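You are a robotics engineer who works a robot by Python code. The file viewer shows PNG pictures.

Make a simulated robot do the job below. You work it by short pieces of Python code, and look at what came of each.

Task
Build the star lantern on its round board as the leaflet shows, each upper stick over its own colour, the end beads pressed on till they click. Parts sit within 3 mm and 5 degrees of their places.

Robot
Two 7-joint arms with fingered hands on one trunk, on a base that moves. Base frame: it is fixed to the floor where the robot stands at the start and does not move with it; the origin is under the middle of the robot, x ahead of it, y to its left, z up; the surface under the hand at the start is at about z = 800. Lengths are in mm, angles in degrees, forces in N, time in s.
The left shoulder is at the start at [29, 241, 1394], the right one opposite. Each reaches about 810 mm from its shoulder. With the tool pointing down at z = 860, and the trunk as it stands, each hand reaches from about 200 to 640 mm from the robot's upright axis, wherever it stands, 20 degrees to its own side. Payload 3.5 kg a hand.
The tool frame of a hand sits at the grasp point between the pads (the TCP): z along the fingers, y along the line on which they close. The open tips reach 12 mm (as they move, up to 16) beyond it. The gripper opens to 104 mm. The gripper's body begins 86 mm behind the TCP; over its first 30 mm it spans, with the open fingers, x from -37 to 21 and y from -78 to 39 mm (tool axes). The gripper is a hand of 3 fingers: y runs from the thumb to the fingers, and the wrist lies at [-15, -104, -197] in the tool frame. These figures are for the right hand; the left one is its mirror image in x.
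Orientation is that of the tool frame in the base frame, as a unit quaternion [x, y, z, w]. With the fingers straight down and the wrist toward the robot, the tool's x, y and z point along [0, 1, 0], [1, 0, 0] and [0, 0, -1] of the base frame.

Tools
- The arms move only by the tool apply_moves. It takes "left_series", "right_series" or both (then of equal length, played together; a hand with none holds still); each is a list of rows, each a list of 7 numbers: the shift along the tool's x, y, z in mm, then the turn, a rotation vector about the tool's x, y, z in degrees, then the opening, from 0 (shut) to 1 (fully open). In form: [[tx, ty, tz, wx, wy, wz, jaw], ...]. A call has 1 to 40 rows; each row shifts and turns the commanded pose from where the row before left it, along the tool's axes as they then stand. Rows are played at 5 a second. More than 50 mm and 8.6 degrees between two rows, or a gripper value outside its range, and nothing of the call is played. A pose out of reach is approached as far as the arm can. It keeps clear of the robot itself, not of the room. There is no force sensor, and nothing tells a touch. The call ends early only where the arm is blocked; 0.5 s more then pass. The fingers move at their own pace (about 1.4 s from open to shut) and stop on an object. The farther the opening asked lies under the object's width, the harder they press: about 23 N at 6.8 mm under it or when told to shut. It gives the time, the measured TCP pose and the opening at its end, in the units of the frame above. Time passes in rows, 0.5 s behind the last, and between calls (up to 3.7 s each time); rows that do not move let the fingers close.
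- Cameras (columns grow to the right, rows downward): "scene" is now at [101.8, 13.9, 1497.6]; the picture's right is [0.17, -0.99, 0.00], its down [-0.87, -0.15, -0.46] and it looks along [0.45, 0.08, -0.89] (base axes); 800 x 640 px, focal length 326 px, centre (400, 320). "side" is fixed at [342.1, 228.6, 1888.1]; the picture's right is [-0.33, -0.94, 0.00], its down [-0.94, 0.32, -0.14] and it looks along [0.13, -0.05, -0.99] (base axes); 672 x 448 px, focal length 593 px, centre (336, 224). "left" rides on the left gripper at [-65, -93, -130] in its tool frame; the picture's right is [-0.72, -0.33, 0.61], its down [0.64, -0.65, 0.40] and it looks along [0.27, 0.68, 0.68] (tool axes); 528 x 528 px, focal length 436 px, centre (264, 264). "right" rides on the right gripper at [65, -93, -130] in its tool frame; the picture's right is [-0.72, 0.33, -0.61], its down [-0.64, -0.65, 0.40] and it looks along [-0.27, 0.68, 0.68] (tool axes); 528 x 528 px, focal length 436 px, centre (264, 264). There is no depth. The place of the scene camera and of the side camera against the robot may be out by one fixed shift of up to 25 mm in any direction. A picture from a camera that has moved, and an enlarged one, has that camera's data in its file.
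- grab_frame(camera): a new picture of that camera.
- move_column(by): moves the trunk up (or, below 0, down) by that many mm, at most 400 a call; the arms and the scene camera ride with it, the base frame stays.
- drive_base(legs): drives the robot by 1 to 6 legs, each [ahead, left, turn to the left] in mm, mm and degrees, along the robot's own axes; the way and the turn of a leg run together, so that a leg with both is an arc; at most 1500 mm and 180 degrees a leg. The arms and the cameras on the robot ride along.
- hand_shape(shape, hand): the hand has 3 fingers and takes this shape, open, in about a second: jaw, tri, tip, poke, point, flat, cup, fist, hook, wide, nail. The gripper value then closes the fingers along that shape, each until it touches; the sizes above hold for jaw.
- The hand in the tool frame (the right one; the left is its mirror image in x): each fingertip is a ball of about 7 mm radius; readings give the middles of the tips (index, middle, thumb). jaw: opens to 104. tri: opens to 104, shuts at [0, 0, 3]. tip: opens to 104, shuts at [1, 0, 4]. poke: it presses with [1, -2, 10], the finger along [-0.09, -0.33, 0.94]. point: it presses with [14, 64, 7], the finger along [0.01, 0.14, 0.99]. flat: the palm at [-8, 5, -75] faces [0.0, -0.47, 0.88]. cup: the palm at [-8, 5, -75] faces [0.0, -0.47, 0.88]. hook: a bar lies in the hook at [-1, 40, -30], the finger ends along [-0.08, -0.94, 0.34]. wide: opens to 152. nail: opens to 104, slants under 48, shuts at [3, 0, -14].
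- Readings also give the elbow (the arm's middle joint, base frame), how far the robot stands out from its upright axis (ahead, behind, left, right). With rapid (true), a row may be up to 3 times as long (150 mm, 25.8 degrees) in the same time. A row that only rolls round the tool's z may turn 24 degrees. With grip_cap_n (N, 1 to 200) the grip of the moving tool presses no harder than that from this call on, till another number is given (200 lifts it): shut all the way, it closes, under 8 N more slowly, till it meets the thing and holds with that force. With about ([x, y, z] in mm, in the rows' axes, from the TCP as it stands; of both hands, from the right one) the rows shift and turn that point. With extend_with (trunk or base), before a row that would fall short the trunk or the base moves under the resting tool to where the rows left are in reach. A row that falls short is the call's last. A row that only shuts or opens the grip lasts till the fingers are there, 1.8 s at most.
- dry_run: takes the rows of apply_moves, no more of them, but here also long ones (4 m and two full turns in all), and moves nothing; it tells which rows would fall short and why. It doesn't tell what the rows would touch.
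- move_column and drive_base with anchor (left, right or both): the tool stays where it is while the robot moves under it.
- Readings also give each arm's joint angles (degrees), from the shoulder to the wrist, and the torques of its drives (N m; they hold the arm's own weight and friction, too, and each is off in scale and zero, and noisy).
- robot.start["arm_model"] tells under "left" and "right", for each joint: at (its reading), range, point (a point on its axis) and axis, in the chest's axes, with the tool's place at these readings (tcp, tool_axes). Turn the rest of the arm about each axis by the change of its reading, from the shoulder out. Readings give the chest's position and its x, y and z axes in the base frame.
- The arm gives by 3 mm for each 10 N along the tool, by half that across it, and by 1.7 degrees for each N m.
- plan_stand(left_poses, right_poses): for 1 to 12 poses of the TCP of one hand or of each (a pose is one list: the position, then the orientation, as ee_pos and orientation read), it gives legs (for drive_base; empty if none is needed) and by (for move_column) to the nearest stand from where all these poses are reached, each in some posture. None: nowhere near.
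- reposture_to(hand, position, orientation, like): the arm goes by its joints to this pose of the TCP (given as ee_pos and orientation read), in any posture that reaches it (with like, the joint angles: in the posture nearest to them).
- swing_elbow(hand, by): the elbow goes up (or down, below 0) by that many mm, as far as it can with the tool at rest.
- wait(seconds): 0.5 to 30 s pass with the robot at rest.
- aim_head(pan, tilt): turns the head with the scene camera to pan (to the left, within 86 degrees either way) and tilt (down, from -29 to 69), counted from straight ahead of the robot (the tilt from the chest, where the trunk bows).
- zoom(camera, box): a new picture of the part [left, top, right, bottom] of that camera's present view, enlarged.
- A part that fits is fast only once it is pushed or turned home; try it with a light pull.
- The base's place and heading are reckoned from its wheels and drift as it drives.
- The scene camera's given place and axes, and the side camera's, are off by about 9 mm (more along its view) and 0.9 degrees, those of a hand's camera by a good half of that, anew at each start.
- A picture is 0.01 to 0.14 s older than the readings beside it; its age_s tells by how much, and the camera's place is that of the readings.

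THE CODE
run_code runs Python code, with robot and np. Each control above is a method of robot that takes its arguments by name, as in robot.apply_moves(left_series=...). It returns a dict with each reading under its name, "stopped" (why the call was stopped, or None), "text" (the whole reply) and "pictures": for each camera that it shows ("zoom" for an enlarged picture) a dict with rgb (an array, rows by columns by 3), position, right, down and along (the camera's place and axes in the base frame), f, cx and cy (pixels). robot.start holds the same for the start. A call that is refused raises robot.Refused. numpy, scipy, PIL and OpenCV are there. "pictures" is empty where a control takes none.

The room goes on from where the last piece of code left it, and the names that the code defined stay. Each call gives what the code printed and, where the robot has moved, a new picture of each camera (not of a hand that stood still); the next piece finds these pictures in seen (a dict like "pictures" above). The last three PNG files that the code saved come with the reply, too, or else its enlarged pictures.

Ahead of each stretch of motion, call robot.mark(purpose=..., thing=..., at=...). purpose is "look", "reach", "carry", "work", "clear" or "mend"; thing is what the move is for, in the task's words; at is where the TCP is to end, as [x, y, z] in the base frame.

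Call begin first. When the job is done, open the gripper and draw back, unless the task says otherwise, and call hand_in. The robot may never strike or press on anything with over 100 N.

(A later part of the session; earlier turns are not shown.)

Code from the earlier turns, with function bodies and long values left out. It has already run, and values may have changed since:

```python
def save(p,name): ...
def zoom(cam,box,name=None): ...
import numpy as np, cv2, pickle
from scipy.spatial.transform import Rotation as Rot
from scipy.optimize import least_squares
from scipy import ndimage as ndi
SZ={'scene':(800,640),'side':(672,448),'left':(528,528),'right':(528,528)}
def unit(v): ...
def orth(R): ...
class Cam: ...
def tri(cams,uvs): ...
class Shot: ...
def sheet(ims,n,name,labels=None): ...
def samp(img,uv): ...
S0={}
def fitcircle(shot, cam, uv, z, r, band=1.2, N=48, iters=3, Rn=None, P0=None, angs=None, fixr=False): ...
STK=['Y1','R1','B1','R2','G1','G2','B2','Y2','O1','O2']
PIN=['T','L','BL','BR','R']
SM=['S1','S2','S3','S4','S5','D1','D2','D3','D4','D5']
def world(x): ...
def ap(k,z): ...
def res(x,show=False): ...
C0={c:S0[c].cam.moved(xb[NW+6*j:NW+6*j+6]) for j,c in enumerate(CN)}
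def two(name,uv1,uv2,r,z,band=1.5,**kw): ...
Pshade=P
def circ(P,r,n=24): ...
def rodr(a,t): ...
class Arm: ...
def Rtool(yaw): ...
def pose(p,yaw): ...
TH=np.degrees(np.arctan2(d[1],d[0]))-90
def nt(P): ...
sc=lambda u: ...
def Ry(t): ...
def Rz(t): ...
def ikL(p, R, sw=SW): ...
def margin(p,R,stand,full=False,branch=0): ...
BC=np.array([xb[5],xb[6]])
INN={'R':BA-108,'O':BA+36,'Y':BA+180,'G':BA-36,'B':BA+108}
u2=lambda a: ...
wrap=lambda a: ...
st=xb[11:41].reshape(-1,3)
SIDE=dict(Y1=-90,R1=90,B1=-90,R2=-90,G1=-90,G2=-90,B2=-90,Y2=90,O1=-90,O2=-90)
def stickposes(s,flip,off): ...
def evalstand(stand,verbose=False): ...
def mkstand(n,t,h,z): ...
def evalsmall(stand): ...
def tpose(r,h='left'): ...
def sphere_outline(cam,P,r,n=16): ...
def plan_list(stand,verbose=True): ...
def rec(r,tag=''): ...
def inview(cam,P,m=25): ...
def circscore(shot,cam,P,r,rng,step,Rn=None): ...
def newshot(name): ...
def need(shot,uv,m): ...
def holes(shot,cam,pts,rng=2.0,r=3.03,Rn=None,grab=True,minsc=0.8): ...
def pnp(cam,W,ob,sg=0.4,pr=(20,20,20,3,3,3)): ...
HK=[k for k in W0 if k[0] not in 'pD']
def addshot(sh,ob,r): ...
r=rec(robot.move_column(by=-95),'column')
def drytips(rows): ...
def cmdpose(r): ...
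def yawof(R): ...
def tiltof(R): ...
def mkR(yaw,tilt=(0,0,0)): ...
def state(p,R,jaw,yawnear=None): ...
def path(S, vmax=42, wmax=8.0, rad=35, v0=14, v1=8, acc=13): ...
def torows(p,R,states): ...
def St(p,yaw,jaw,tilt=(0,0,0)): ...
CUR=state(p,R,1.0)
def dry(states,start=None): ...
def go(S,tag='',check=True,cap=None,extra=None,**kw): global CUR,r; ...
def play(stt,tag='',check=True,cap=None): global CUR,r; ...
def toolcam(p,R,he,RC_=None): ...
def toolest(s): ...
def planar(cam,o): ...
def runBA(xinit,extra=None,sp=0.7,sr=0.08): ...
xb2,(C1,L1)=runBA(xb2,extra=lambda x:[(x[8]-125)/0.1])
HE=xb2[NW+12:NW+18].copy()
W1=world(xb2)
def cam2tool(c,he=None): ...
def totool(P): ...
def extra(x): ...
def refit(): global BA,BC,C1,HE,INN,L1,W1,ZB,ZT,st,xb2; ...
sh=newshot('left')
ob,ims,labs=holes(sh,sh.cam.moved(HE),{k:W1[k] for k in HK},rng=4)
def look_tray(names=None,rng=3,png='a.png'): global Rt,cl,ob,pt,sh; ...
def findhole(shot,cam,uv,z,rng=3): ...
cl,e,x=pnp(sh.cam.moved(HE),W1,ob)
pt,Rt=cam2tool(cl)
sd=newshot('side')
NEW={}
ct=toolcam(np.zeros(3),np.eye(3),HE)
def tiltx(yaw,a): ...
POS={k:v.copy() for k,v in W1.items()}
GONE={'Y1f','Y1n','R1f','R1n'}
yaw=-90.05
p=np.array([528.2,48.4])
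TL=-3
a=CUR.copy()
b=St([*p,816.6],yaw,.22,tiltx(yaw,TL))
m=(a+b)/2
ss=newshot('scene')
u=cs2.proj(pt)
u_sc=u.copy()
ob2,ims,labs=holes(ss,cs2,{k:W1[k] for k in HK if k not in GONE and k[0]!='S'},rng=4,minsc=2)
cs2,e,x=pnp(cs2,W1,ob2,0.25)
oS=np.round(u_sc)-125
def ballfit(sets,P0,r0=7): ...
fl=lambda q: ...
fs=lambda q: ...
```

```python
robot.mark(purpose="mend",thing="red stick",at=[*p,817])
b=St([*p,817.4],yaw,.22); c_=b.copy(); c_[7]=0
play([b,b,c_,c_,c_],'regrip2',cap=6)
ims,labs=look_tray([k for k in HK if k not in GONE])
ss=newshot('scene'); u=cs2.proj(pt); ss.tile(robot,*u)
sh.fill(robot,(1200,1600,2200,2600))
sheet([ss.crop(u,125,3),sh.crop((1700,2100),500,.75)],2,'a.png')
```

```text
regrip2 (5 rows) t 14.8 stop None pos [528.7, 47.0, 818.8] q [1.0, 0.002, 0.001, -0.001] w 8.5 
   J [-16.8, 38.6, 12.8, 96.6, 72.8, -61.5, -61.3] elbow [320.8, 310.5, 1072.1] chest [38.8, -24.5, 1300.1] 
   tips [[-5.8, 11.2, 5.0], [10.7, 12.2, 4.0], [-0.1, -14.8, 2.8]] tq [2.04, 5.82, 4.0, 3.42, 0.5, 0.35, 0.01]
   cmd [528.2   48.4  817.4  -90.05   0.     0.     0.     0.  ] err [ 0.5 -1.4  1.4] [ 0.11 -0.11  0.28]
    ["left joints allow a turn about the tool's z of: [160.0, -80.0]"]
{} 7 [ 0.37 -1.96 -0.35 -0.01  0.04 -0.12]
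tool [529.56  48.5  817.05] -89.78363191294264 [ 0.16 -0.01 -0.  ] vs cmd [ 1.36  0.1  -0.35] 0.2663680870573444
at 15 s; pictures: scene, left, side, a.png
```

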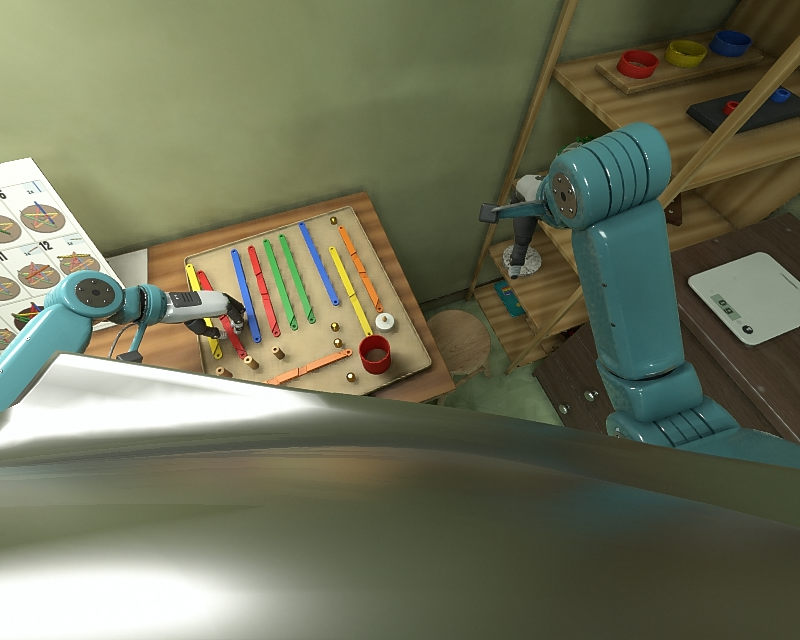

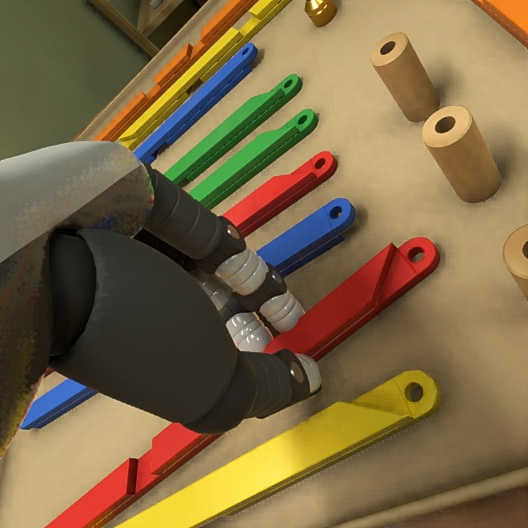

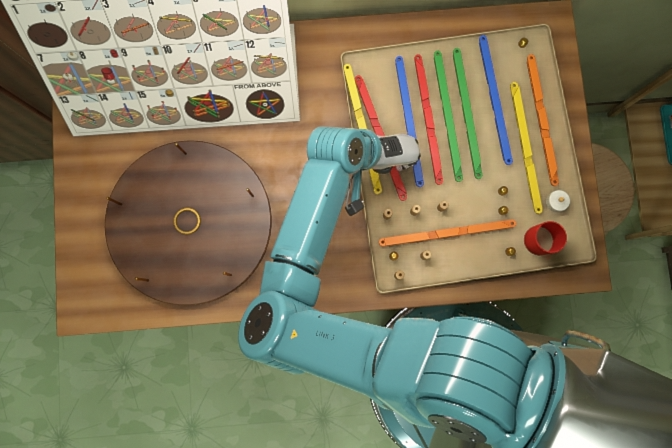

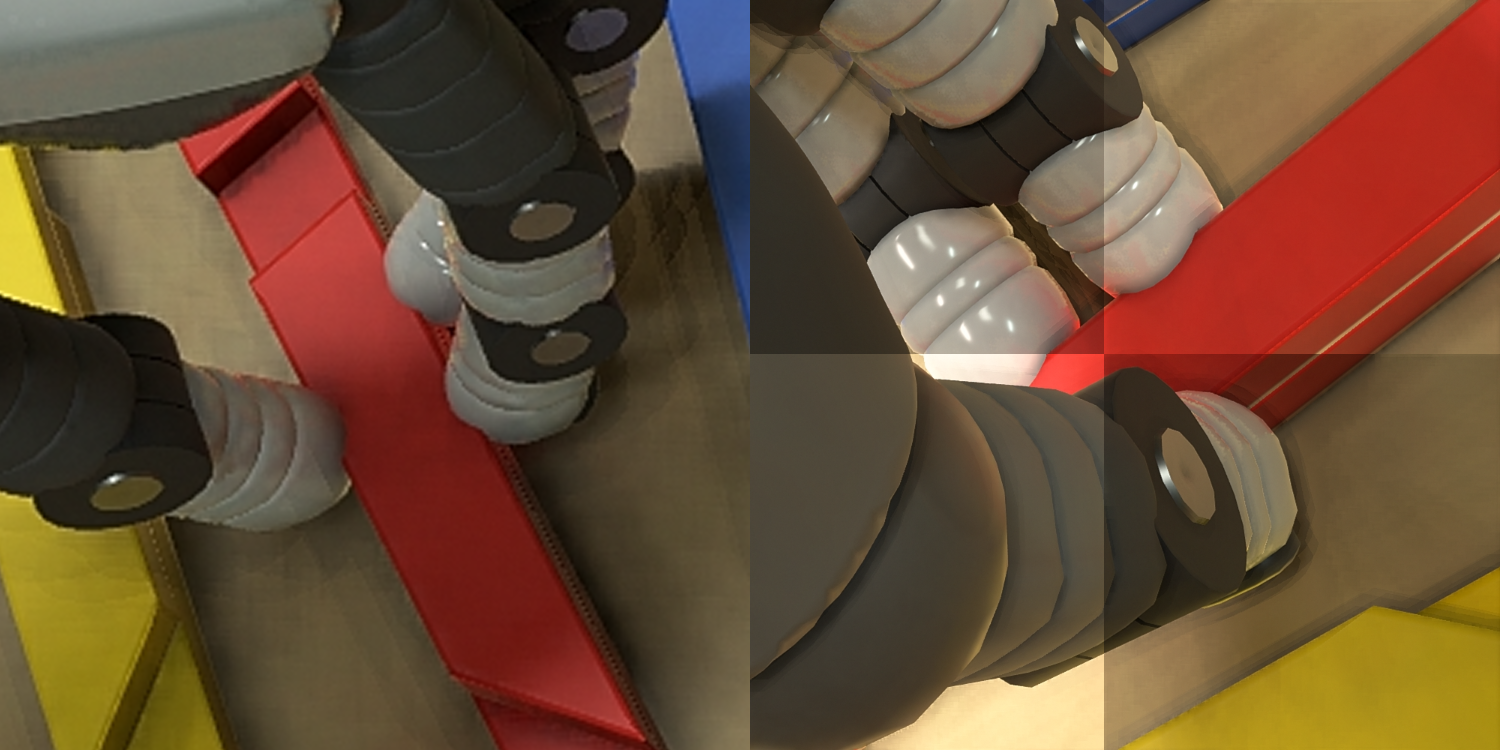

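```python
robot.mark(purpose="carry",thing="red stick",at=[*p,860])
play([St([*p,z],yaw,0) for z in (821,828,836,845,854,860)],'liftR1')
ims,labs=look_tray([k for k in HK if k not in GONE])
ss=newshot('scene'); u=cs2.proj(pt); ss.fill(robot,(u[0]-400,u[1]-500,u[0]+400,u[1]+300))
sh.fill(robot,(1200,1600,2200,2600))
sheet([ss.crop(u-[0,100],375,1),sh.crop((1700,2100),500,.75)],2,'a.png')
```

```text
liftR1 (6 rows) t 16.3 stop None pos [527.2, 48.2, 860.2] q [1.0, -0.002, 0.0, -0.001] w 8.0 
   J [-19.4, 41.7, 16.5, 104.3, 73.8, -65.0, -55.1] elbow [324.5, 325.9, 1086.4] chest [38.8, -24.5, 1300.1] 
   tips [[-5.8, 11.2, 5.0], [10.7, 10.7, 3.8], [-0.1, -14.8, 2.8]] tq [1.72, 5.96, 4.44, 3.32, 0.61, 0.4, 0.01]
   cmd [528.2   48.4  860.   -90.05   0.     0.     0.     0.  ] err [-1.  -0.2  0.2] [ 0.11 -0.   -0.18]
    ["left joints allow a turn about the tool's z of: [160.0, -90.0]"]
{} 7 [ 1.78 -0.67 -0.06 -0.06 -0.03 -0.02]
tool [528.48  47.49 859.75] -90.24314857827424 [ 0.21 -0.08 -0.  ] vs cmd [ 0.28 -0.91 -0.25] -0.19314857827424703
at 16 s; pictures: scene, left, side, a.png
```

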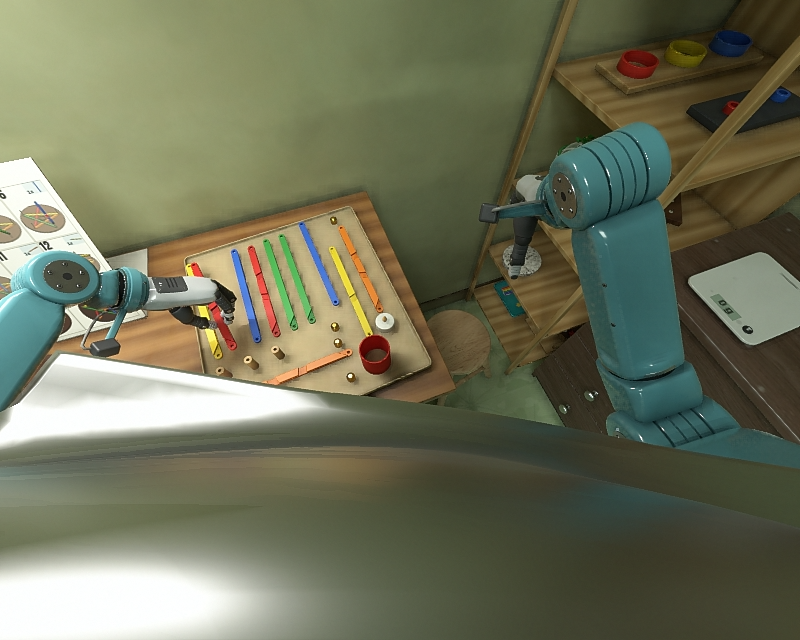

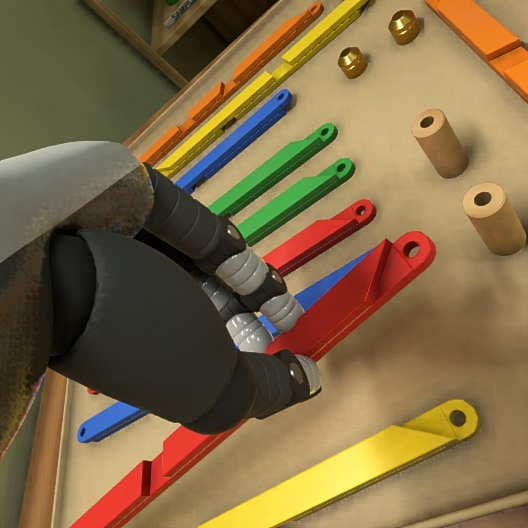

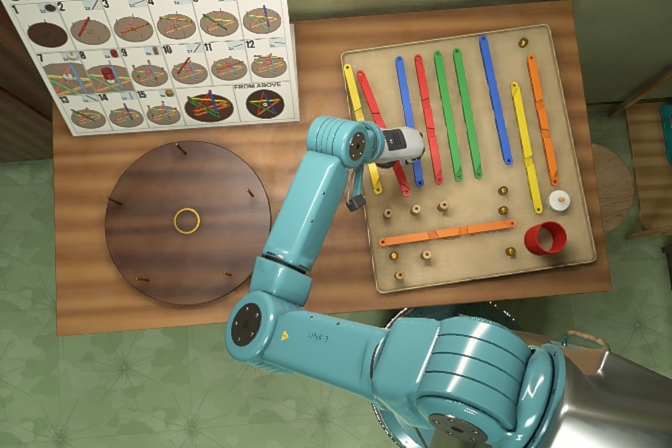

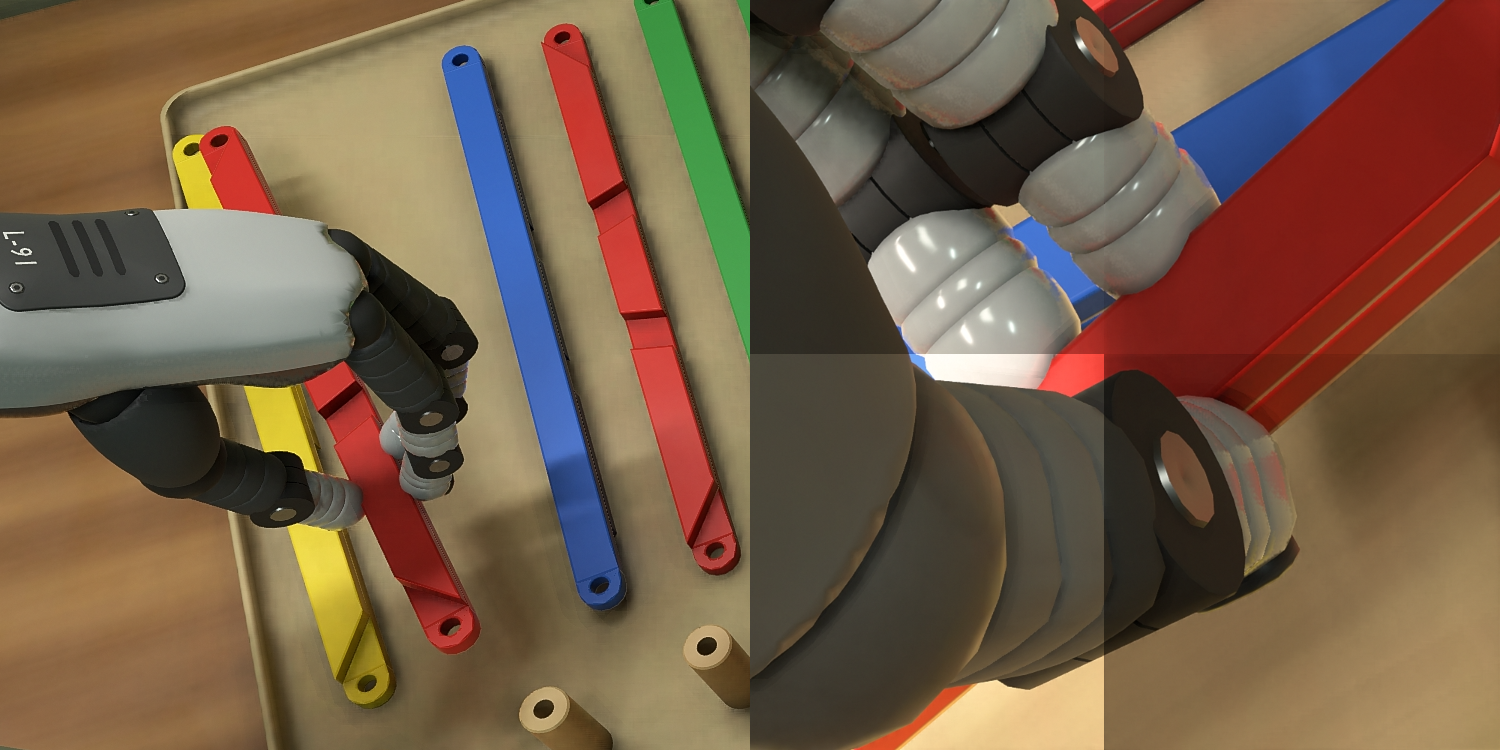

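```python
def rectify(shot,cam,P,ex,ey,xr,yr,res=0.1):
    xs=np.arange(xr[0],xr[1],res)+res/2; ys=np.arange(yr[1],yr[0],-res)-res/2
    pts=P+xs[None,:,None]*ex+ys[:,None,None]*ey; return samp(shot.img,cam.proj(pts)),xs,ys
ims=[]
for s in ('R2','O2','Y1'):
    cx,cy,a=st[STK.index(s)]; ex=np.r_[u2(a),0]; ey=np.r_[u2(a+SIDE[s]),0]
    im,xs,ys=rectify(S0['side'],C1['side'],np.array([cx,cy,ZT+10]),ex,ey,(-130,130),(-12,12),1/7)
    im=im.astype(np.uint8).copy()
    for x_ in range(-130,131,10): cv2.line(im,(int((x_+130)*7),0),(int((x_+130)*7),12 if x_%50 else 24),(255,255,255),1)
    ims.append(im)
    prof=im[:,(np.abs(xs)>45)&(np.abs(xs)<85)].astype(float).mean(1); g=np.linalg.norm(np.gradient(prof,axis=0),axis=1)
    from scipy.signal import find_peaks
    pk,_=find_peaks(g,height=3); print(s,[(round(ys[i],2),round(g[i])) for i in pk])
    for y_ in (-4,4):
        prof=im[np.abs(ys-y_)<0.3].astype(float).mean(0); g=np.linalg.norm(np.gradient(prof,axis=0),axis=1); pk,_=find_peaks(g,height=4); print('  y',y_,[(round(float(xs[i]),1),round(g[i])) for i in pk])
sheet(ims,1,'a.png')
sh.fill(robot,(300,1200,2800,3168))
save(cv2.resize(sh.img[1200:3168,300:2800],None,fx=.7,fy=.7,interpolation=cv2.INTER_AREA),'b.png')
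```

```text
R2 [(np.float64(6.93), 18), (np.float64(6.36), 18), (np.float64(-6.5), 16), (np.float64(-6.93), 18), (np.float64(-8.07), 9), (np.float64(-8.93), 34)]
  y -4 [(-128.5, 6), (-128.2, 6), (-127.2, 28), (-126.1, 28), (-121.4, 6), (-120.4, 12), (-117.9, 10), (-116.4, 26), (-115.5, 15), (-114.8, 5), (-111.4, 5), (-110.4, 11), (-35.4, 23), (-34.8, 17), (-22.1, 4), (-20.4, 29), (-18.8, 29), (-18.2, 15), (18.2, 13), (18.9, 9), (32.6, 9), (33.6, 16), (34.8, 24), (35.4, 12), (110.2, 6), (110.5, 7), (111.6, 5), (112.9, 12), (113.6, 10), (114.5, 5), (114.9, 7), (115.5, 5), (117.5, 11), (118.1, 15), (123.1, 23)]
  y 4 [(-127.8, 6), (-126.8, 5), (-124.6, 14), (-123.5, 4), (-116.2, 24), (-115.6, 20), (-99.4, 11), (-37.8, 16), (-37.2, 17), (-22.8, 24), (-21.2, 28), (-20.6, 10), (20.8, 15), (21.5, 10), (35.2, 5), (36.2, 12), (37.4, 22), (99.5, 8), (100.5, 7), (113.1, 7), (113.5, 6), (121.6, 12), (122.6, 4)]
O2 [(np.float64(6.93), 14), (np.float64(6.5), 11), (np.float64(-7.07), 29)]
  y -4 [(-125.2, 5), (-123.6, 8), (-123.1, 18), (-113.9, 7), (-113.4, 7), (-111.8, 4), (-110.6, 7), (-35.6, 6), (-34.8, 30), (-33.8, 29), (-18.9, 7), (-18.4, 13), (18.8, 33), (19.9, 27), (34.5, 9), (35.4, 14), (114.8, 16), (115.4, 28), (118.1, 6), (124.2, 31), (125.1, 12)]
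  y 4 [(-122.8, 9), (-122.5, 9), (-113.9, 7), (-113.4, 8), (-112.9, 5), (-99.6, 6), (-38.4, 6), (-37.4, 30), (-36.5, 27), (-21.5, 7), (-20.9, 14), (21.4, 31), (22.5, 28), (37.2, 11), (37.9, 13), (114.8, 15), (115.4, 27), (124.1, 20)]
Y1 [(np.float64(7.07), 32), (np.float64(-7.07), 45), (np.float64(-7.93), 19)]
  y -4 [(-128.9, 7), (-128.1, 5), (-127.4, 9), (-126.8, 14), (-125.5, 45), (-120.2, 9), (-119.6, 6), (-119.2, 5), (-116.5, 27), (-115.6, 17), (-114.9, 5), (-112.2, 6), (-111.8, 8), (-111.2, 15), (18.4, 12), (18.9, 6), (31.2, 4), (31.9, 6), (33.5, 29), (34.8, 43), (115.1, 7), (115.5, 8), (119.4, 5), (124.4, 20)]
  y 4 [(-128.5, 5), (-128.2, 5), (-127.8, 4), (-125.1, 46), (-116.4, 18), (-115.5, 17), (-103.1, 4), (-100.9, 5), (-100.2, 16), (20.8, 12), (21.4, 9), (34.8, 4), (36.1, 25), (37.4, 38), (114.9, 11), (115.5, 9), (124.5, 26)]
at 16 s; pictures: a.png, b.png
```

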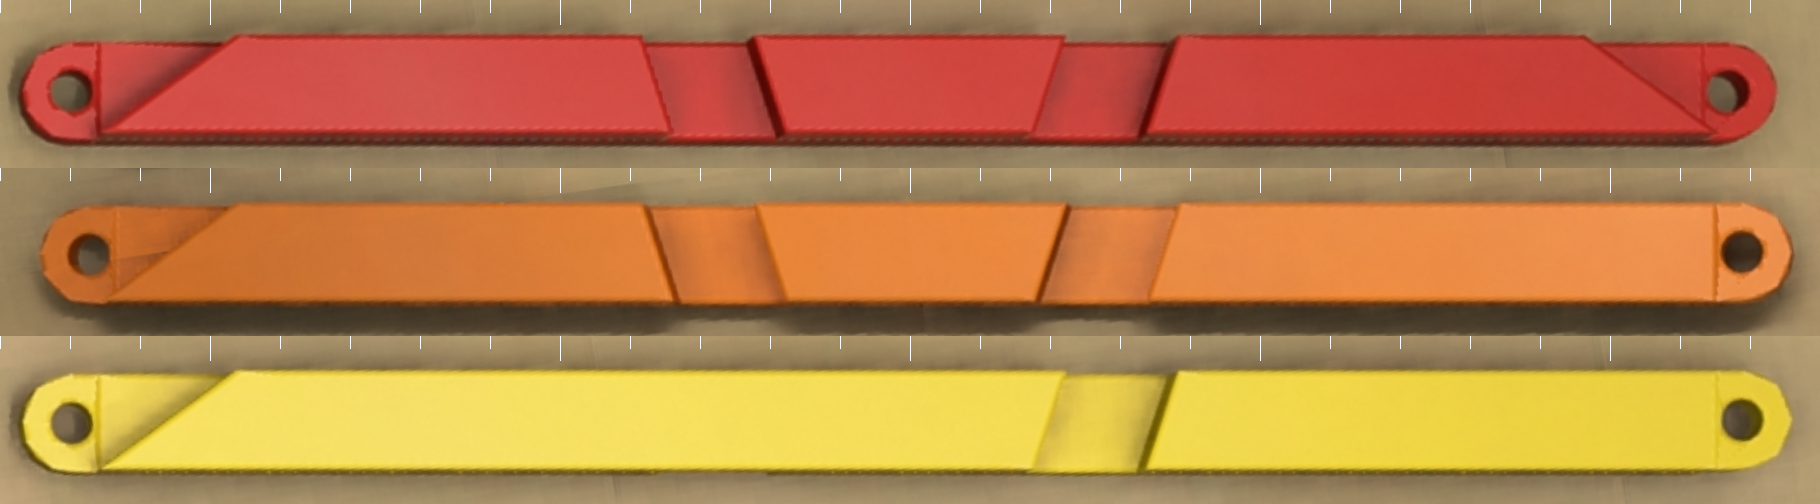

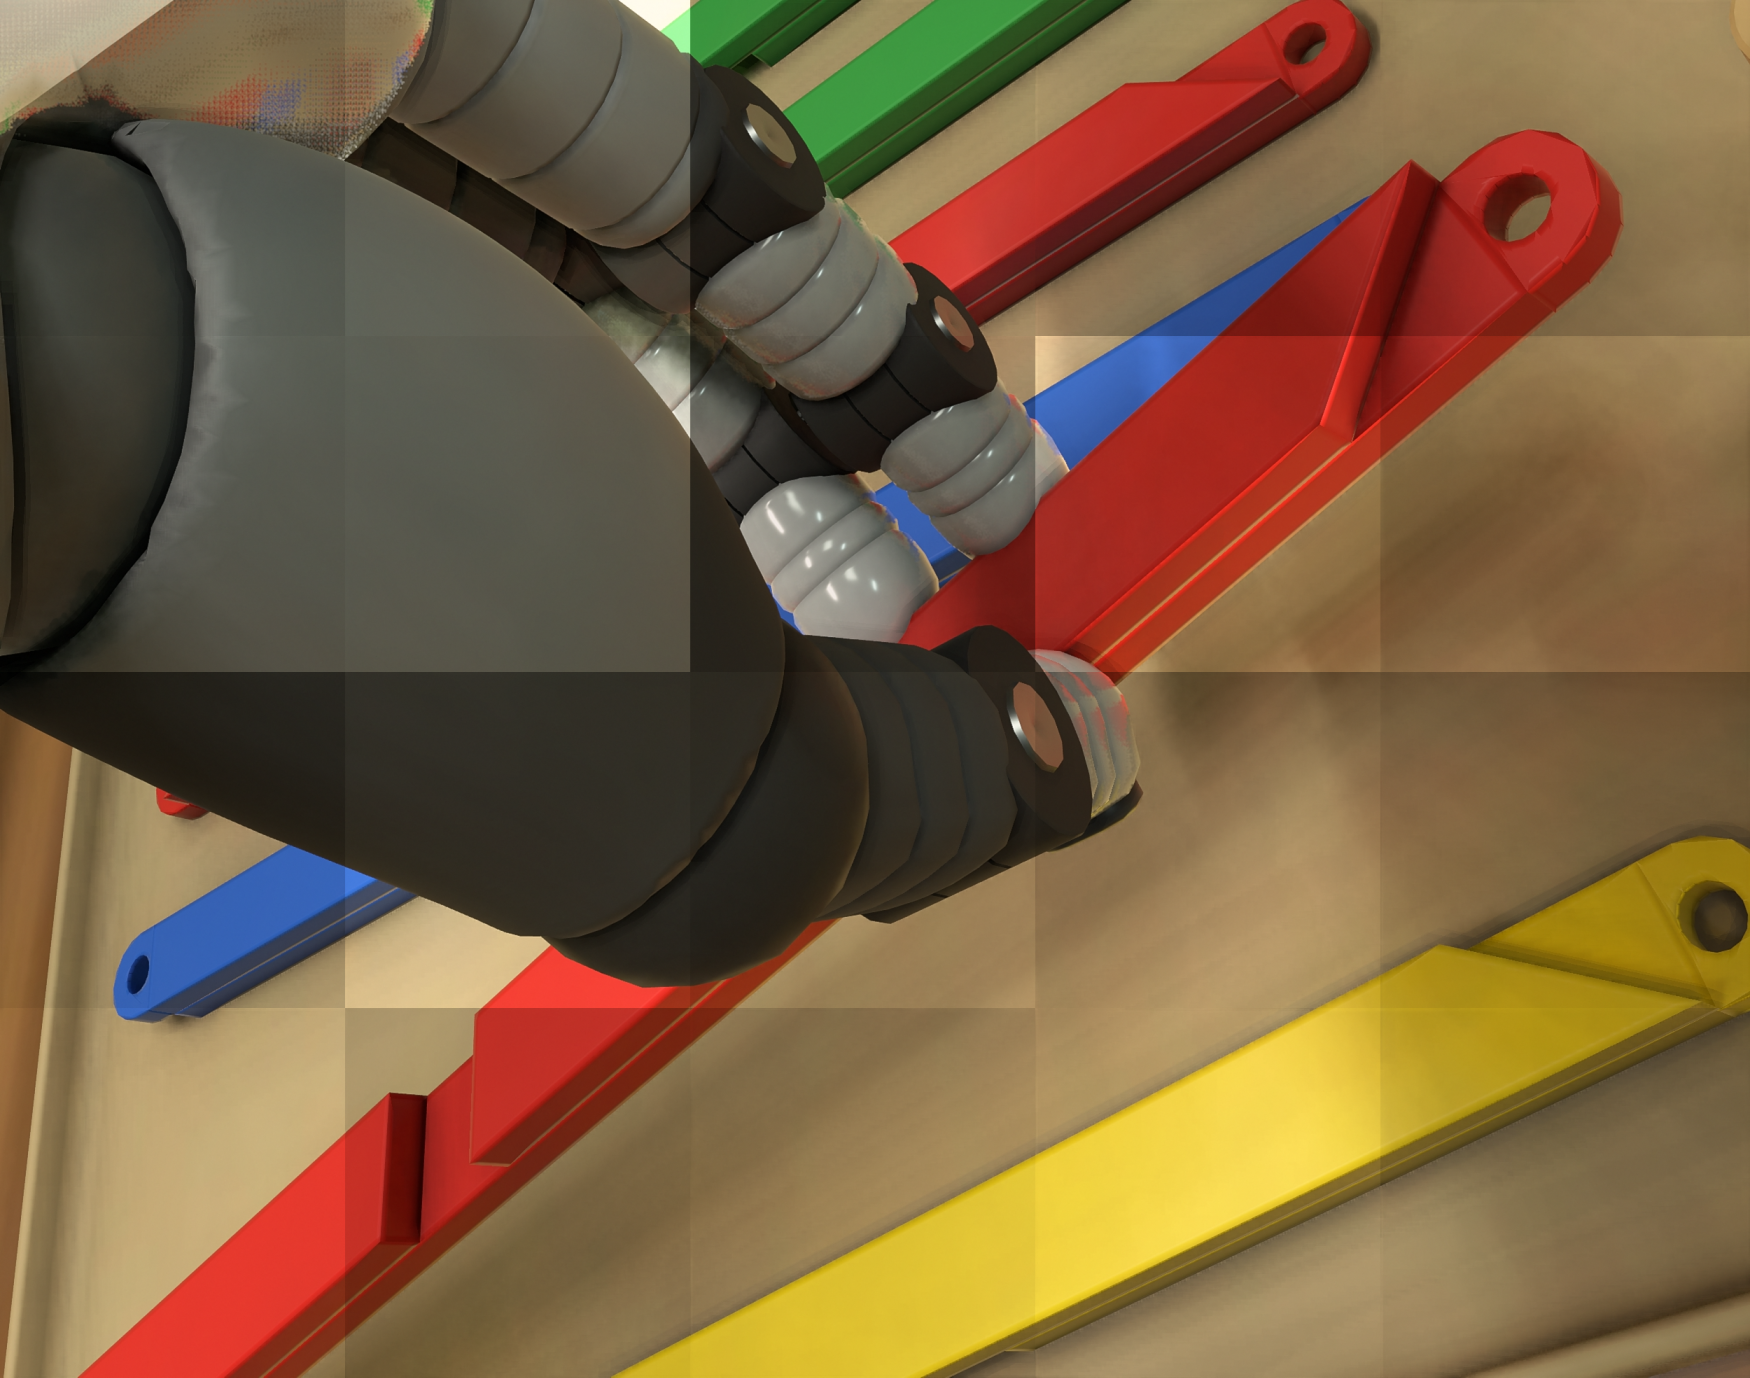

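```python
lib8=r'''
LH=118.88; COL='ROYGB'
HUE={'R':1,'O':23,'Y':51,'G':128,'B':220}
def stickmodel(c):
    i=COL.index(c); t18=np.tan(np.radians(18)); prisms=[]; ys=np.array([-7.,7.])
    endtop={1:i<4,-1:i==0}; nottop={1:(i+3)%5>i,-1:(i+2)%5>i}
    for top,(z0,z1) in ((True,(5,10)),(False,(0,5))):
        cuts=[]
        for s in (-1,1):
            e=np.minimum(106.1-1.376*ys,115.6) if endtop[s]==top else np.array([115.5,115.5])
            l=[s*e]
            if nottop[s]==top: l+=[s*(28.06+ys*t18+7.89),s*(28.06+ys*t18-7.89)]
            cuts+=l if s<0 else l[::-1]
        for a,b in zip(cuts[::2],cuts[1::2]):
            prisms.append((np.array([[a[0],-7],[b[0],-7],[b[1],7],[a[1],7]]),z0,z1))
        for s in (-1,1):
            if endtop[s]!=top:
                an=np.radians(np.arange(-90,91,30)); pts=np.r_[[[115.5,-7]],np.stack([LH+7*np.cos(an),7*np.sin(an)],1),[[115.5,7]]]
                prisms.append((pts*s,z0,z1))
    hol={s:np.array([s*LH,0,5. if endtop[s] else 10.]) for s in (-1,1)}
    planes=[]
    for poly,z0,z1 in prisms:
        d=np.roll(poly,-1,0)-poly; n=unit(np.stack([d[:,1],-d[:,0]],1))
        planes.append((np.r_[np.c_[n,np.zeros(len(n))],[[0,0,1],[0,0,-1]]],np.r_[(n*poly).sum(1),z1,-z0]))
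    P=[];D=[]
    for poly,z0,z1 in prisms:
        for a,b in zip(poly,np.roll(poly,-1,0)):
            L=np.linalg.norm(b-a); d=(b-a)/L; n=np.array([d[1],-d[0]])
            if L<5 or (abs(a[0])>115.4 and abs(b[0])>115.4 and a[0]*b[0]>0): continue
            step=3 if abs(d[0])>.99 else 1.3
            for t in np.arange(1.5,L-1.4,step):
                for z,sg in ((z0,1),(z1,-1)):
                    q=np.r_[a+d*t-n*0.15,z+0.15*sg]
                    if z==5:
                        o=np.r_[a+d*t-n*0.5,5-sg*1.0]
                        if any(((N@o)<=h).all() for N,h in planes): continue
                    P.append(q);D.append(np.r_[d,0])
    return dict(c=c,prisms=prisms,planes=planes,P=np.array(P),D=np.array(D),holes=hol)
MOD={c:stickmodel(c) for c in COL}
def hits(m,o,d,tmax=None,shrink=0):
    out=np.zeros(len(d),bool)
    for N,h in m['planes']:
        den=d@N.T; num=(h-shrink)-N@o
        with np.errstate(divide='ignore',invalid='ignore'): t=num/den
        t0=np.where(den<0,t,-1e9).max(1); t1=np.where(den>0,t,1e9).min(1)
        out|=(t0<t1)&((t0<tmax) if tmax is not None else True)
    return out
def huesat(c):
    h=cv2.cvtColor((np.asarray(c,np.float32)/255).reshape(-1,1,3),cv2.COLOR_RGB2HSV).reshape(np.shape(c)); return h[...,0],h[...,1],h[...,2]
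def isstick(c,col):
    h,s,v=huesat(c); return (np.abs((h-HUE[col]+180)%360-180)<{'R':9,'O':9,'Y':9,'G':22,'B':16}[col])&(s>{'R':.5,'O':.6,'Y':.55,'G':.35,'B':.4}[col])&(v>.12)
def edgeobs(m,p,R,shot,cam,rng):
    o=R.T@(cam.pos-p); v=m['P']-o; dist=np.linalg.norm(v,axis=1)
    vis=~hits(m,o,v/dist[:,None],dist-0.8,0.35)
    Pw=p+m['P']@R.T; uv=cam.proj(Pw); tv=cam.proj(Pw+m['D']@R.T)-uv; nv=unit(np.stack([-tv[:,1],tv[:,0]],1))
    px=cam.f/((Pw-cam.pos)@cam.R[:,2]); W,H=SZ[cam.name]; mg=(rng+1)*px
    vis&=(px>0)&(uv[:,0]>mg)&(uv[:,1]>mg)&(uv[:,0]<6*W-mg)&(uv[:,1]<6*H-mg)
    idx=np.where(vis)[0]
    if len(idx)==0: return idx,np.zeros((0,2)),np.zeros((0,2)),np.zeros(0)
    uv,nv,px=uv[idx],nv[idx],px[idx]
    hp=hits(m,o,cam.ray(uv+nv*0.6*px[:,None])@R); hm=hits(m,o,cam.ray(uv-nv*0.6*px[:,None])@R)
    nv=np.where((hp&~hm)[:,None],-nv,nv); sil=hp^hm
    ts=np.arange(-rng-0.7,rng+0.701,0.05); c=samp(shot.img,uv[:,None]+nv[:,None]*ts[None,:,None]*px[:,None,None])
    sm=np.maximum(0.7/px.mean()/0.05,2.0)
    c=ndi.gaussian_filter1d(c,sm,axis=1,mode='nearest'); ok=isstick(c,m['c'])
    ch=(c+6)/(c+6).sum(2,keepdims=True); gc=np.linalg.norm(np.gradient(ch,axis=1),axis=2)
    gi=np.abs(np.gradient(ndi.gaussian_filter1d(np.log(c.sum(2)+20),4,axis=1,mode='nearest'),axis=1))
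    K=13; oi=ok[:,:-2*K]; oo=ok[:,2*K:]; h_,s_,v_=huesat(c[:,2*K:])
    bg=(~oo)&(s_>0.2)&(v_>0.1)
    g=np.where(sil[:,None],(gc[:,K:-K]+0.1*gi[:,K:-K])*(oi&bg),gi[:,K:-K]*(oi&oo))
    tt=ts[K:-K]; j=(g*np.exp(-0.5*(tt/(1.2*rng))**2)).argmax(1); gm=g[np.arange(len(j)),j]
    te=np.zeros(len(j))
    for k in range(len(j)):
        lo,hi=max(j[k]-8,0),j[k]+9; w=np.maximum(g[k,lo:hi]-0.5*gm[k],0); te[k]=(w*tt[lo:hi]).sum()/max(w.sum(),1e-12)
    good=np.where(sil,gm>0.004,gm>0.008)&(j>0)&(j<len(tt)-1)
    sg=np.where(sil,0.10,0.2)*px+0.15
    return idx[good],(uv+nv*(te*px)[:,None])[good],nv[good],sg[good]
def fitstick(c,p,R,views,hobs=(),rngs=(3,2,1.2,0.7,0.5),prior=(10,10,10,15,6,6),verbose=True):
    m=MOD[c]; p=np.array(p,float); p0,R0=p.copy(),R.copy()
    for rng in rngs:
        E=[edgeobs(m,p,R,s,cm,rng) for s,cm in views]
        def upd(x): return p+R@x[:3],R@Rot.from_rotvec(x[3:],degrees=True).as_matrix()
        def f(x,parts=False):
            pp,RR=upd(x); o=[]
            for (s,cm),(idx,uv,nv,sg) in zip(views,E): o.append(((cm.proj(pp+m['P'][idx]@RR.T)-uv)*nv).sum(1)/sg)
            for cm,s_,uv in hobs:
                Q=pp+RR@m['holes'][s_]; d=(cm.proj(Q)-uv)/(0.05*cm.f/((Q-cm.pos)@cm.R[:,2])+0.1); o.append(np.tile(d/1.5,6))
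            o.append(np.r_[R0.T@(pp-p0),Rot.from_matrix(R0.T@RR).as_rotvec(degrees=True)]/prior)
            return o if parts else np.concatenate(o)
        s=least_squares(f,np.zeros(6),loss='cauchy',f_scale=max(1,rng*2)); parts=f(s.x,True); p,R=upd(s.x)
    sd=np.sqrt(np.diag(np.linalg.inv(s.jac.T@s.jac)))
    if verbose: print('fit',[(len(a),round(float(np.median(np.abs(a))),2) if len(a) else None) for a in parts[:-1]],'sd',sd.round(3))
    return p,R,E
def drawstick(c,p,R,shot,cam,E=None,maxw=900,pad=50):
    m=MOD[c]; o=R.T@(cam.pos-p); v=m['P']-o; dist=np.linalg.norm(v,axis=1); vis=~hits(m,o,v/dist[:,None],dist-0.8,0.35)
    a=np.linspace(0,2*np.pi,12,endpoint=False); hc=np.concatenate([h+3*np.stack([np.cos(a),np.sin(a),0*a],1) for h in m['holes'].values()])
    uv=cam.proj(p+np.r_[m['P'][vis],hc]@R.T); W,H=SZ[cam.name]; uv=uv[(uv[:,0]>0)&(uv[:,1]>0)&(uv[:,0]<6*W)&(uv[:,1]<6*H)]
    l,t=np.maximum(uv.min(0)-pad,0).astype(int); r_,b=(uv.max(0)+pad).astype(int); im=shot.img[t:b,l:r_]; k=maxw/max(im.shape[:2])
    im=cv2.resize(im,None,fx=k,fy=k,interpolation=cv2.INTER_AREA if k<1 else cv2.INTER_CUBIC)
    for q in uv: cv2.circle(im,tuple(int(round(x*16)) for x in ((q-[l,t])*k-0.5)),12,(0,255,255),-1,cv2.LINE_AA,4)
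    return im
def stickR(inner):
    y=np.r_[np.cos(np.radians(inner)),np.sin(np.radians(inner)),0]; z=np.array([0,0,1.]); return np.stack([np.cross(y,z),y,z],1)
def cover(shot,cam,pts,m=90):
    W,H=SZ[cam.name]; todo=[cam.proj(P) for P in pts if inview(cam,P,1)]
    for uv in todo: need(shot,uv,m)
def coverstick(shot,cam,p,R):
    xs=np.linspace(-124,124,26); pts=[p+R@[x,0,5] for x in xs]
    for P in pts:
        if inview(cam,P,1): need(shot,cam.proj(P),min(16*cam.f/((P-cam.pos)@cam.R[:,2]),215))
def rpy(R,R0):
    return Rot.from_matrix(R0.T@R).as_rotvec(degrees=True)
'''
open('lib8.py','w').write(lib8); exec(lib8)
ob2,ims,labs=holes(ss,cs2,{k:W1[k] for k in HK if k not in GONE and k[0]!='S'},rng=3,minsc=2)
cs2,e,x=pnp(cs2,W1,ob2,0.25); print(len(e),x,max(np.abs(v).max() for v in e.values()))
sd=newshot('side'); cd=C1['side']
Rs=stickR(90); ps=np.array([588.7,48,847.])
coverstick(sd,cd,ps,Rs)
oS=np.round(u-[0,100])-375
hob=[]
for s_,(a,b) in {1:((361.5,74),(219,141)),-1:((406,192),(452,629))}.items():
    a=np.array(a)*6+3; b=oS+b; P,e=tri([cd,cs2],[a,b])
    ua=findhole(sd,cd,a,P[2])[0]; ub=findhole(ss,cs2,b,P[2],1.5)[0]; P,e=tri([cd,cs2],[ua,ub]); print(s_,P,e); hob+=[(cd,s_,ua),(cs2,s_,ub)]
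    if s_==1: Pf=P
    else: Pn=P
ex=unit(Pf-Pn); ey=unit(np.cross([0,0,1],ex)); Rs=np.stack([ex,ey,np.cross(ex,ey)],1)@Rot.from_rotvec([-8,0,0],degrees=True).as_matrix(); ps=(Pf+Pn)/2-Rs@[0,0,5]
views=[(sh,cl),(sd,cd),(ss,cs2)]
for vs,hb in ((views,hob),(views,()),(views[:2],()),(views[:1],())):
    p1,R1,E=fitstick('R',ps,Rs,vs,hb); print(rpy(R1,stickR(90)),[p1+R1@h for h in MOD['R']['holes'].values()])
    if len(hb): pS,RS=p1,R1
sheet([drawstick('R',pS,RS,s_,c_,maxw=mw) for (s_,c_),mw in zip(views,(900,800,800))],3,'a.png')
```

```text
14 [-0.45 -0.09 -0.11 -0.    0.03 -0.01] 0.2
1 [706.28  47.58 837.74] [array([ 0.24, -0.29]), array([-0.16,  0.28])]
-1 [469.27  49.12 855.85] [array([ 0.01, -0.01]), array([-0.01,  0.01])]
fit [(131, 0.28), (158, 0.82), (128, 0.89), (12, 1.25), (12, 0.4), (12, 1.84), (12, 0.46)] sd [0.04 0.03 0.03 0.24 0.02 0.01]
[ 0.45  4.41 -0.4 ] [array([468.92,  49.08, 856.42]), array([705.97,  47.49, 838.12])]
fit [(130, 0.31), (156, 0.69), (124, 0.85)] sd [0.07 0.04 0.04 0.25 0.03 0.02]
[ 0.55  4.37 -0.38] [array([468.7 ,  49.07, 856.41]), array([705.77,  47.58, 838.31])]
fit [(133, 0.31), (158, 0.65)] sd [0.08 0.06 0.06 0.29 0.04 0.02]
[ 0.72  4.36 -0.38] [array([468.66,  49.02, 856.35]), array([705.73,  47.56, 838.27])]
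fit [(132, 0.2)] sd [0.16 0.14 0.17 0.33 0.13 0.1 ]
[ 1.16  4.35 -0.37] [array([468.22,  49.35, 856.86]), array([705.29,  47.98, 838.81])]
at 16 s; pictures: none, as the robot has not moved
```

```python
lib9=r'''
def fromnt(n,t): return n*u2(TH)+t*u2(TH+90)
def inhand(pS,RS,pt,Rt): return Rt.T@(pS-pt),Rt.T@RS
def seat(c,z):
    return np.r_[BC-38.627*u2(INN[c]),z],stickR(INN[c])
def toolfor(pS,RS,ih,jaw,yawnear):
    R=RS@ih[1].T; return state(pS-R@ih[0],R,jaw,yawnear)
def levelled(p,yaw,ih,jaw=0):
    # tool state at p with this yaw, tilted so that the stick lies level
    R=Rtool(yaw); n=R@ih[1][:,2]; ax=np.cross(n,[0,0,1.]); tl=unit(ax)*np.degrees(np.arcsin(np.linalg.norm(ax))) if np.linalg.norm(ax)>1e-9 else np.zeros(3)
    return St(p,yaw,jaw,tl)
HANDP=np.array([[0,0,3,10],[0,25,-20,14],[0,-25,-18,12],[0,25,-45,16],[0,-40,-50,24],[5,0,-85,30],[10,-50,-125,42],[15,-104,-197,60],[-65,-93,-130,24]])
def clearance(stt,ih=None,verbose=True):
    best={}
    S=np.array([CUR]+list(stt)); S=np.concatenate([np.linspace(a,b,5)[1:] for a,b in zip(S[:-1],S[1:])])
    for s in S:
        R=mkR(s[3],s[4:7]); P=s[:3]+HANDP[:,:3]@R.T; rad=HANDP[:,3]
        if ih is not None:
            Q=s[:3]+(ih[0]+np.array([[x,0,5] for x in np.linspace(-119,119,25)])@ih[1].T)@R.T; P=np.r_[P,Q]; rad=np.r_[rad,np.full(25,7.)]
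        q=nt(P); h=np.clip((q[:,0]-606)*0.5+(q[:,2]-803)*0.866,0,300)
        d={'leaflet':np.linalg.norm(np.stack([q[:,0]-606-0.5*h,q[:,2]-803-0.866*h,q[:,1]-np.clip(q[:,1],344,768)],1),axis=1)-rad,'wall':800-q[:,0]-rad}
        for k,(C,rr) in OBST.items():
            d[k]=np.hypot(np.maximum(np.linalg.norm(P[:,:2]-C[:2],axis=1)-rr,0),np.maximum(P[:,2]-C[2],0))-rad
        for k,v in d.items(): best[k]=min(best.get(k,1e9),v.min())
    if verbose: print('clear',{k:round(v) for k,v in best.items() if v<40})
    return best
'''
open('lib9.py','w').write(lib9); exec(lib9)
OBST={k:(W1['p'+k+'t'],2.5) for k in PIN}; OBST.update({k:(W1[k],8) for k in SM})
Psh=tri([C1['side'],C1['scene']],[C0['side'].proj(Pshade),C0['scene'].proj(Pshade)])[0]; print(Psh); OBST['shade']=(Psh,27.5)
IH=inhand(pS,RS,pt,Rt); print(IH)
imref=sh
tg=toolfor(*seat('R',890),IH,0,56); print(tg)
S=[levelled([*p,890],-88,IH),levelled([*fromnt(468,205),905],-45,IH),levelled([*fromnt(480,450),908],25,IH),tg]
stt=path([CUR]+S,rad=[25,70,70]); clearance(stt,IH); print(len(stt),dry(stt))
```

```text
[ 312.54 -153.71  865.41]
(array([58.56, -1.02, 17.55]), array([[ 1.  ,  0.  ,  0.08],
       [ 0.  , -1.  ,  0.  ],
       [ 0.08, -0.  , -1.  ]]))
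[630.91 430.43 902.91  55.95   2.71   3.59   0.01   0.  ]
clear {'T': 7, 'BL': 7, 'R': 9, 'S1': 35, 'S2': 24}
22 every row is in reach
at 16 s; pictures: scene, side
```

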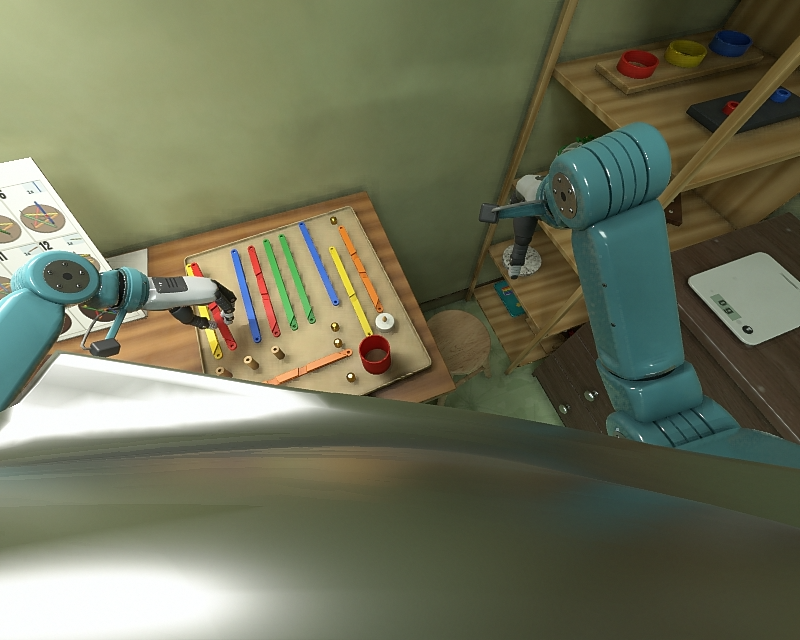

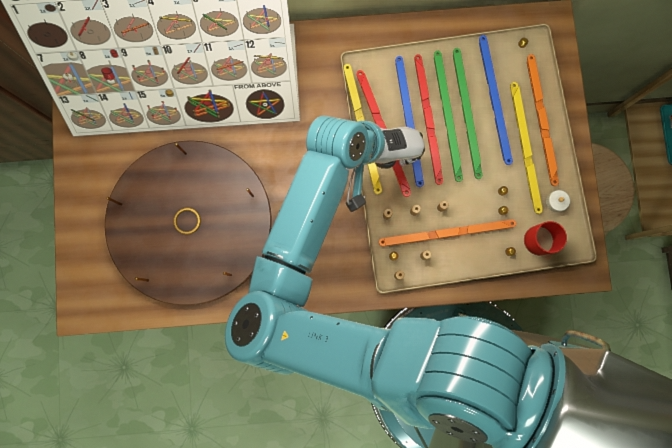

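```python
lib10=r'''
def tiltof(R): return Rot.from_matrix(Rtool(yawof(R)).T@R).as_rotvec(degrees=True)
def mkR(yaw,tilt=(0,0,0)): return Rtool(yaw)@Rot.from_rotvec(tilt,degrees=True).as_matrix()
def levelled(p,yaw,ih,jaw=0):
    n=ih[1][:,2]; ax=np.cross(n,[0,0,-1.]); s=np.linalg.norm(ax)
    return St(p,yaw,jaw,ax/max(s,1e-9)*np.degrees(np.arcsin(s)))
'''
open('lib10.py','w').write(lib10); exec(lib10)
tg=toolfor(*seat('R',893),IH,0,56); print(tg,levelled([0,0,0],0,IH))
up=tg.copy(); up[2]+=16
S=[levelled([*p,895],-88,IH),levelled([*fromnt(468,205),920],-45,IH),levelled([*fromnt(480,450),925],25,IH),up,tg]
stt=path([CUR]+S,rad=[25,70,70,20]); clearance(stt,IH)
robot.mark(purpose="carry",thing="red stick",at=list(tg[:3]))
play(stt,'carryR1')
sh=newshot('left'); sh.fill(robot)
save(cv2.resize(sh.img,None,fx=.45,fy=.45,interpolation=cv2.INTER_AREA),'a.png')
```

```text
[630.91 430.43 905.91  55.95  -0.24   4.49  -0.01   0.  ] [ 0.    0.    0.    0.   -0.24  4.49  0.    0.  ]
clear {'T': 10, 'BL': 10, 'R': 27, 'S1': 35, 'S2': 24}
carryR1 (22 rows) t 21.2 stop None pos [631.0, 430.1, 906.0] q [0.295, 0.955, 0.013, -0.039] w 6.6 
   J [-8.1, 27.4, 62.8, 89.3, -4.1, -82.1, 40.0] elbow [307.4, 275.8, 1046.9] chest [39.9, -24.8, 1300.1] 
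   tips [[-5.9, 10.5, 5.0], [10.2, 10.5, 4.5], [-0.1, -13.3, 2.3]] tq [-0.05, 7.82, 2.43, 4.26, -0.44, 0.81, 0.0]
   cmd [630.91 430.43 905.91  55.95  -0.24   4.49  -0.01   0.  ] err [ 0.09 -0.33  0.09] [ 0.01  0.25 -0.29]
    ["left joints allow a turn about the tool's z of: [120.0, -90.0]"]
at 21 s; pictures: scene, left, side, a.png
```

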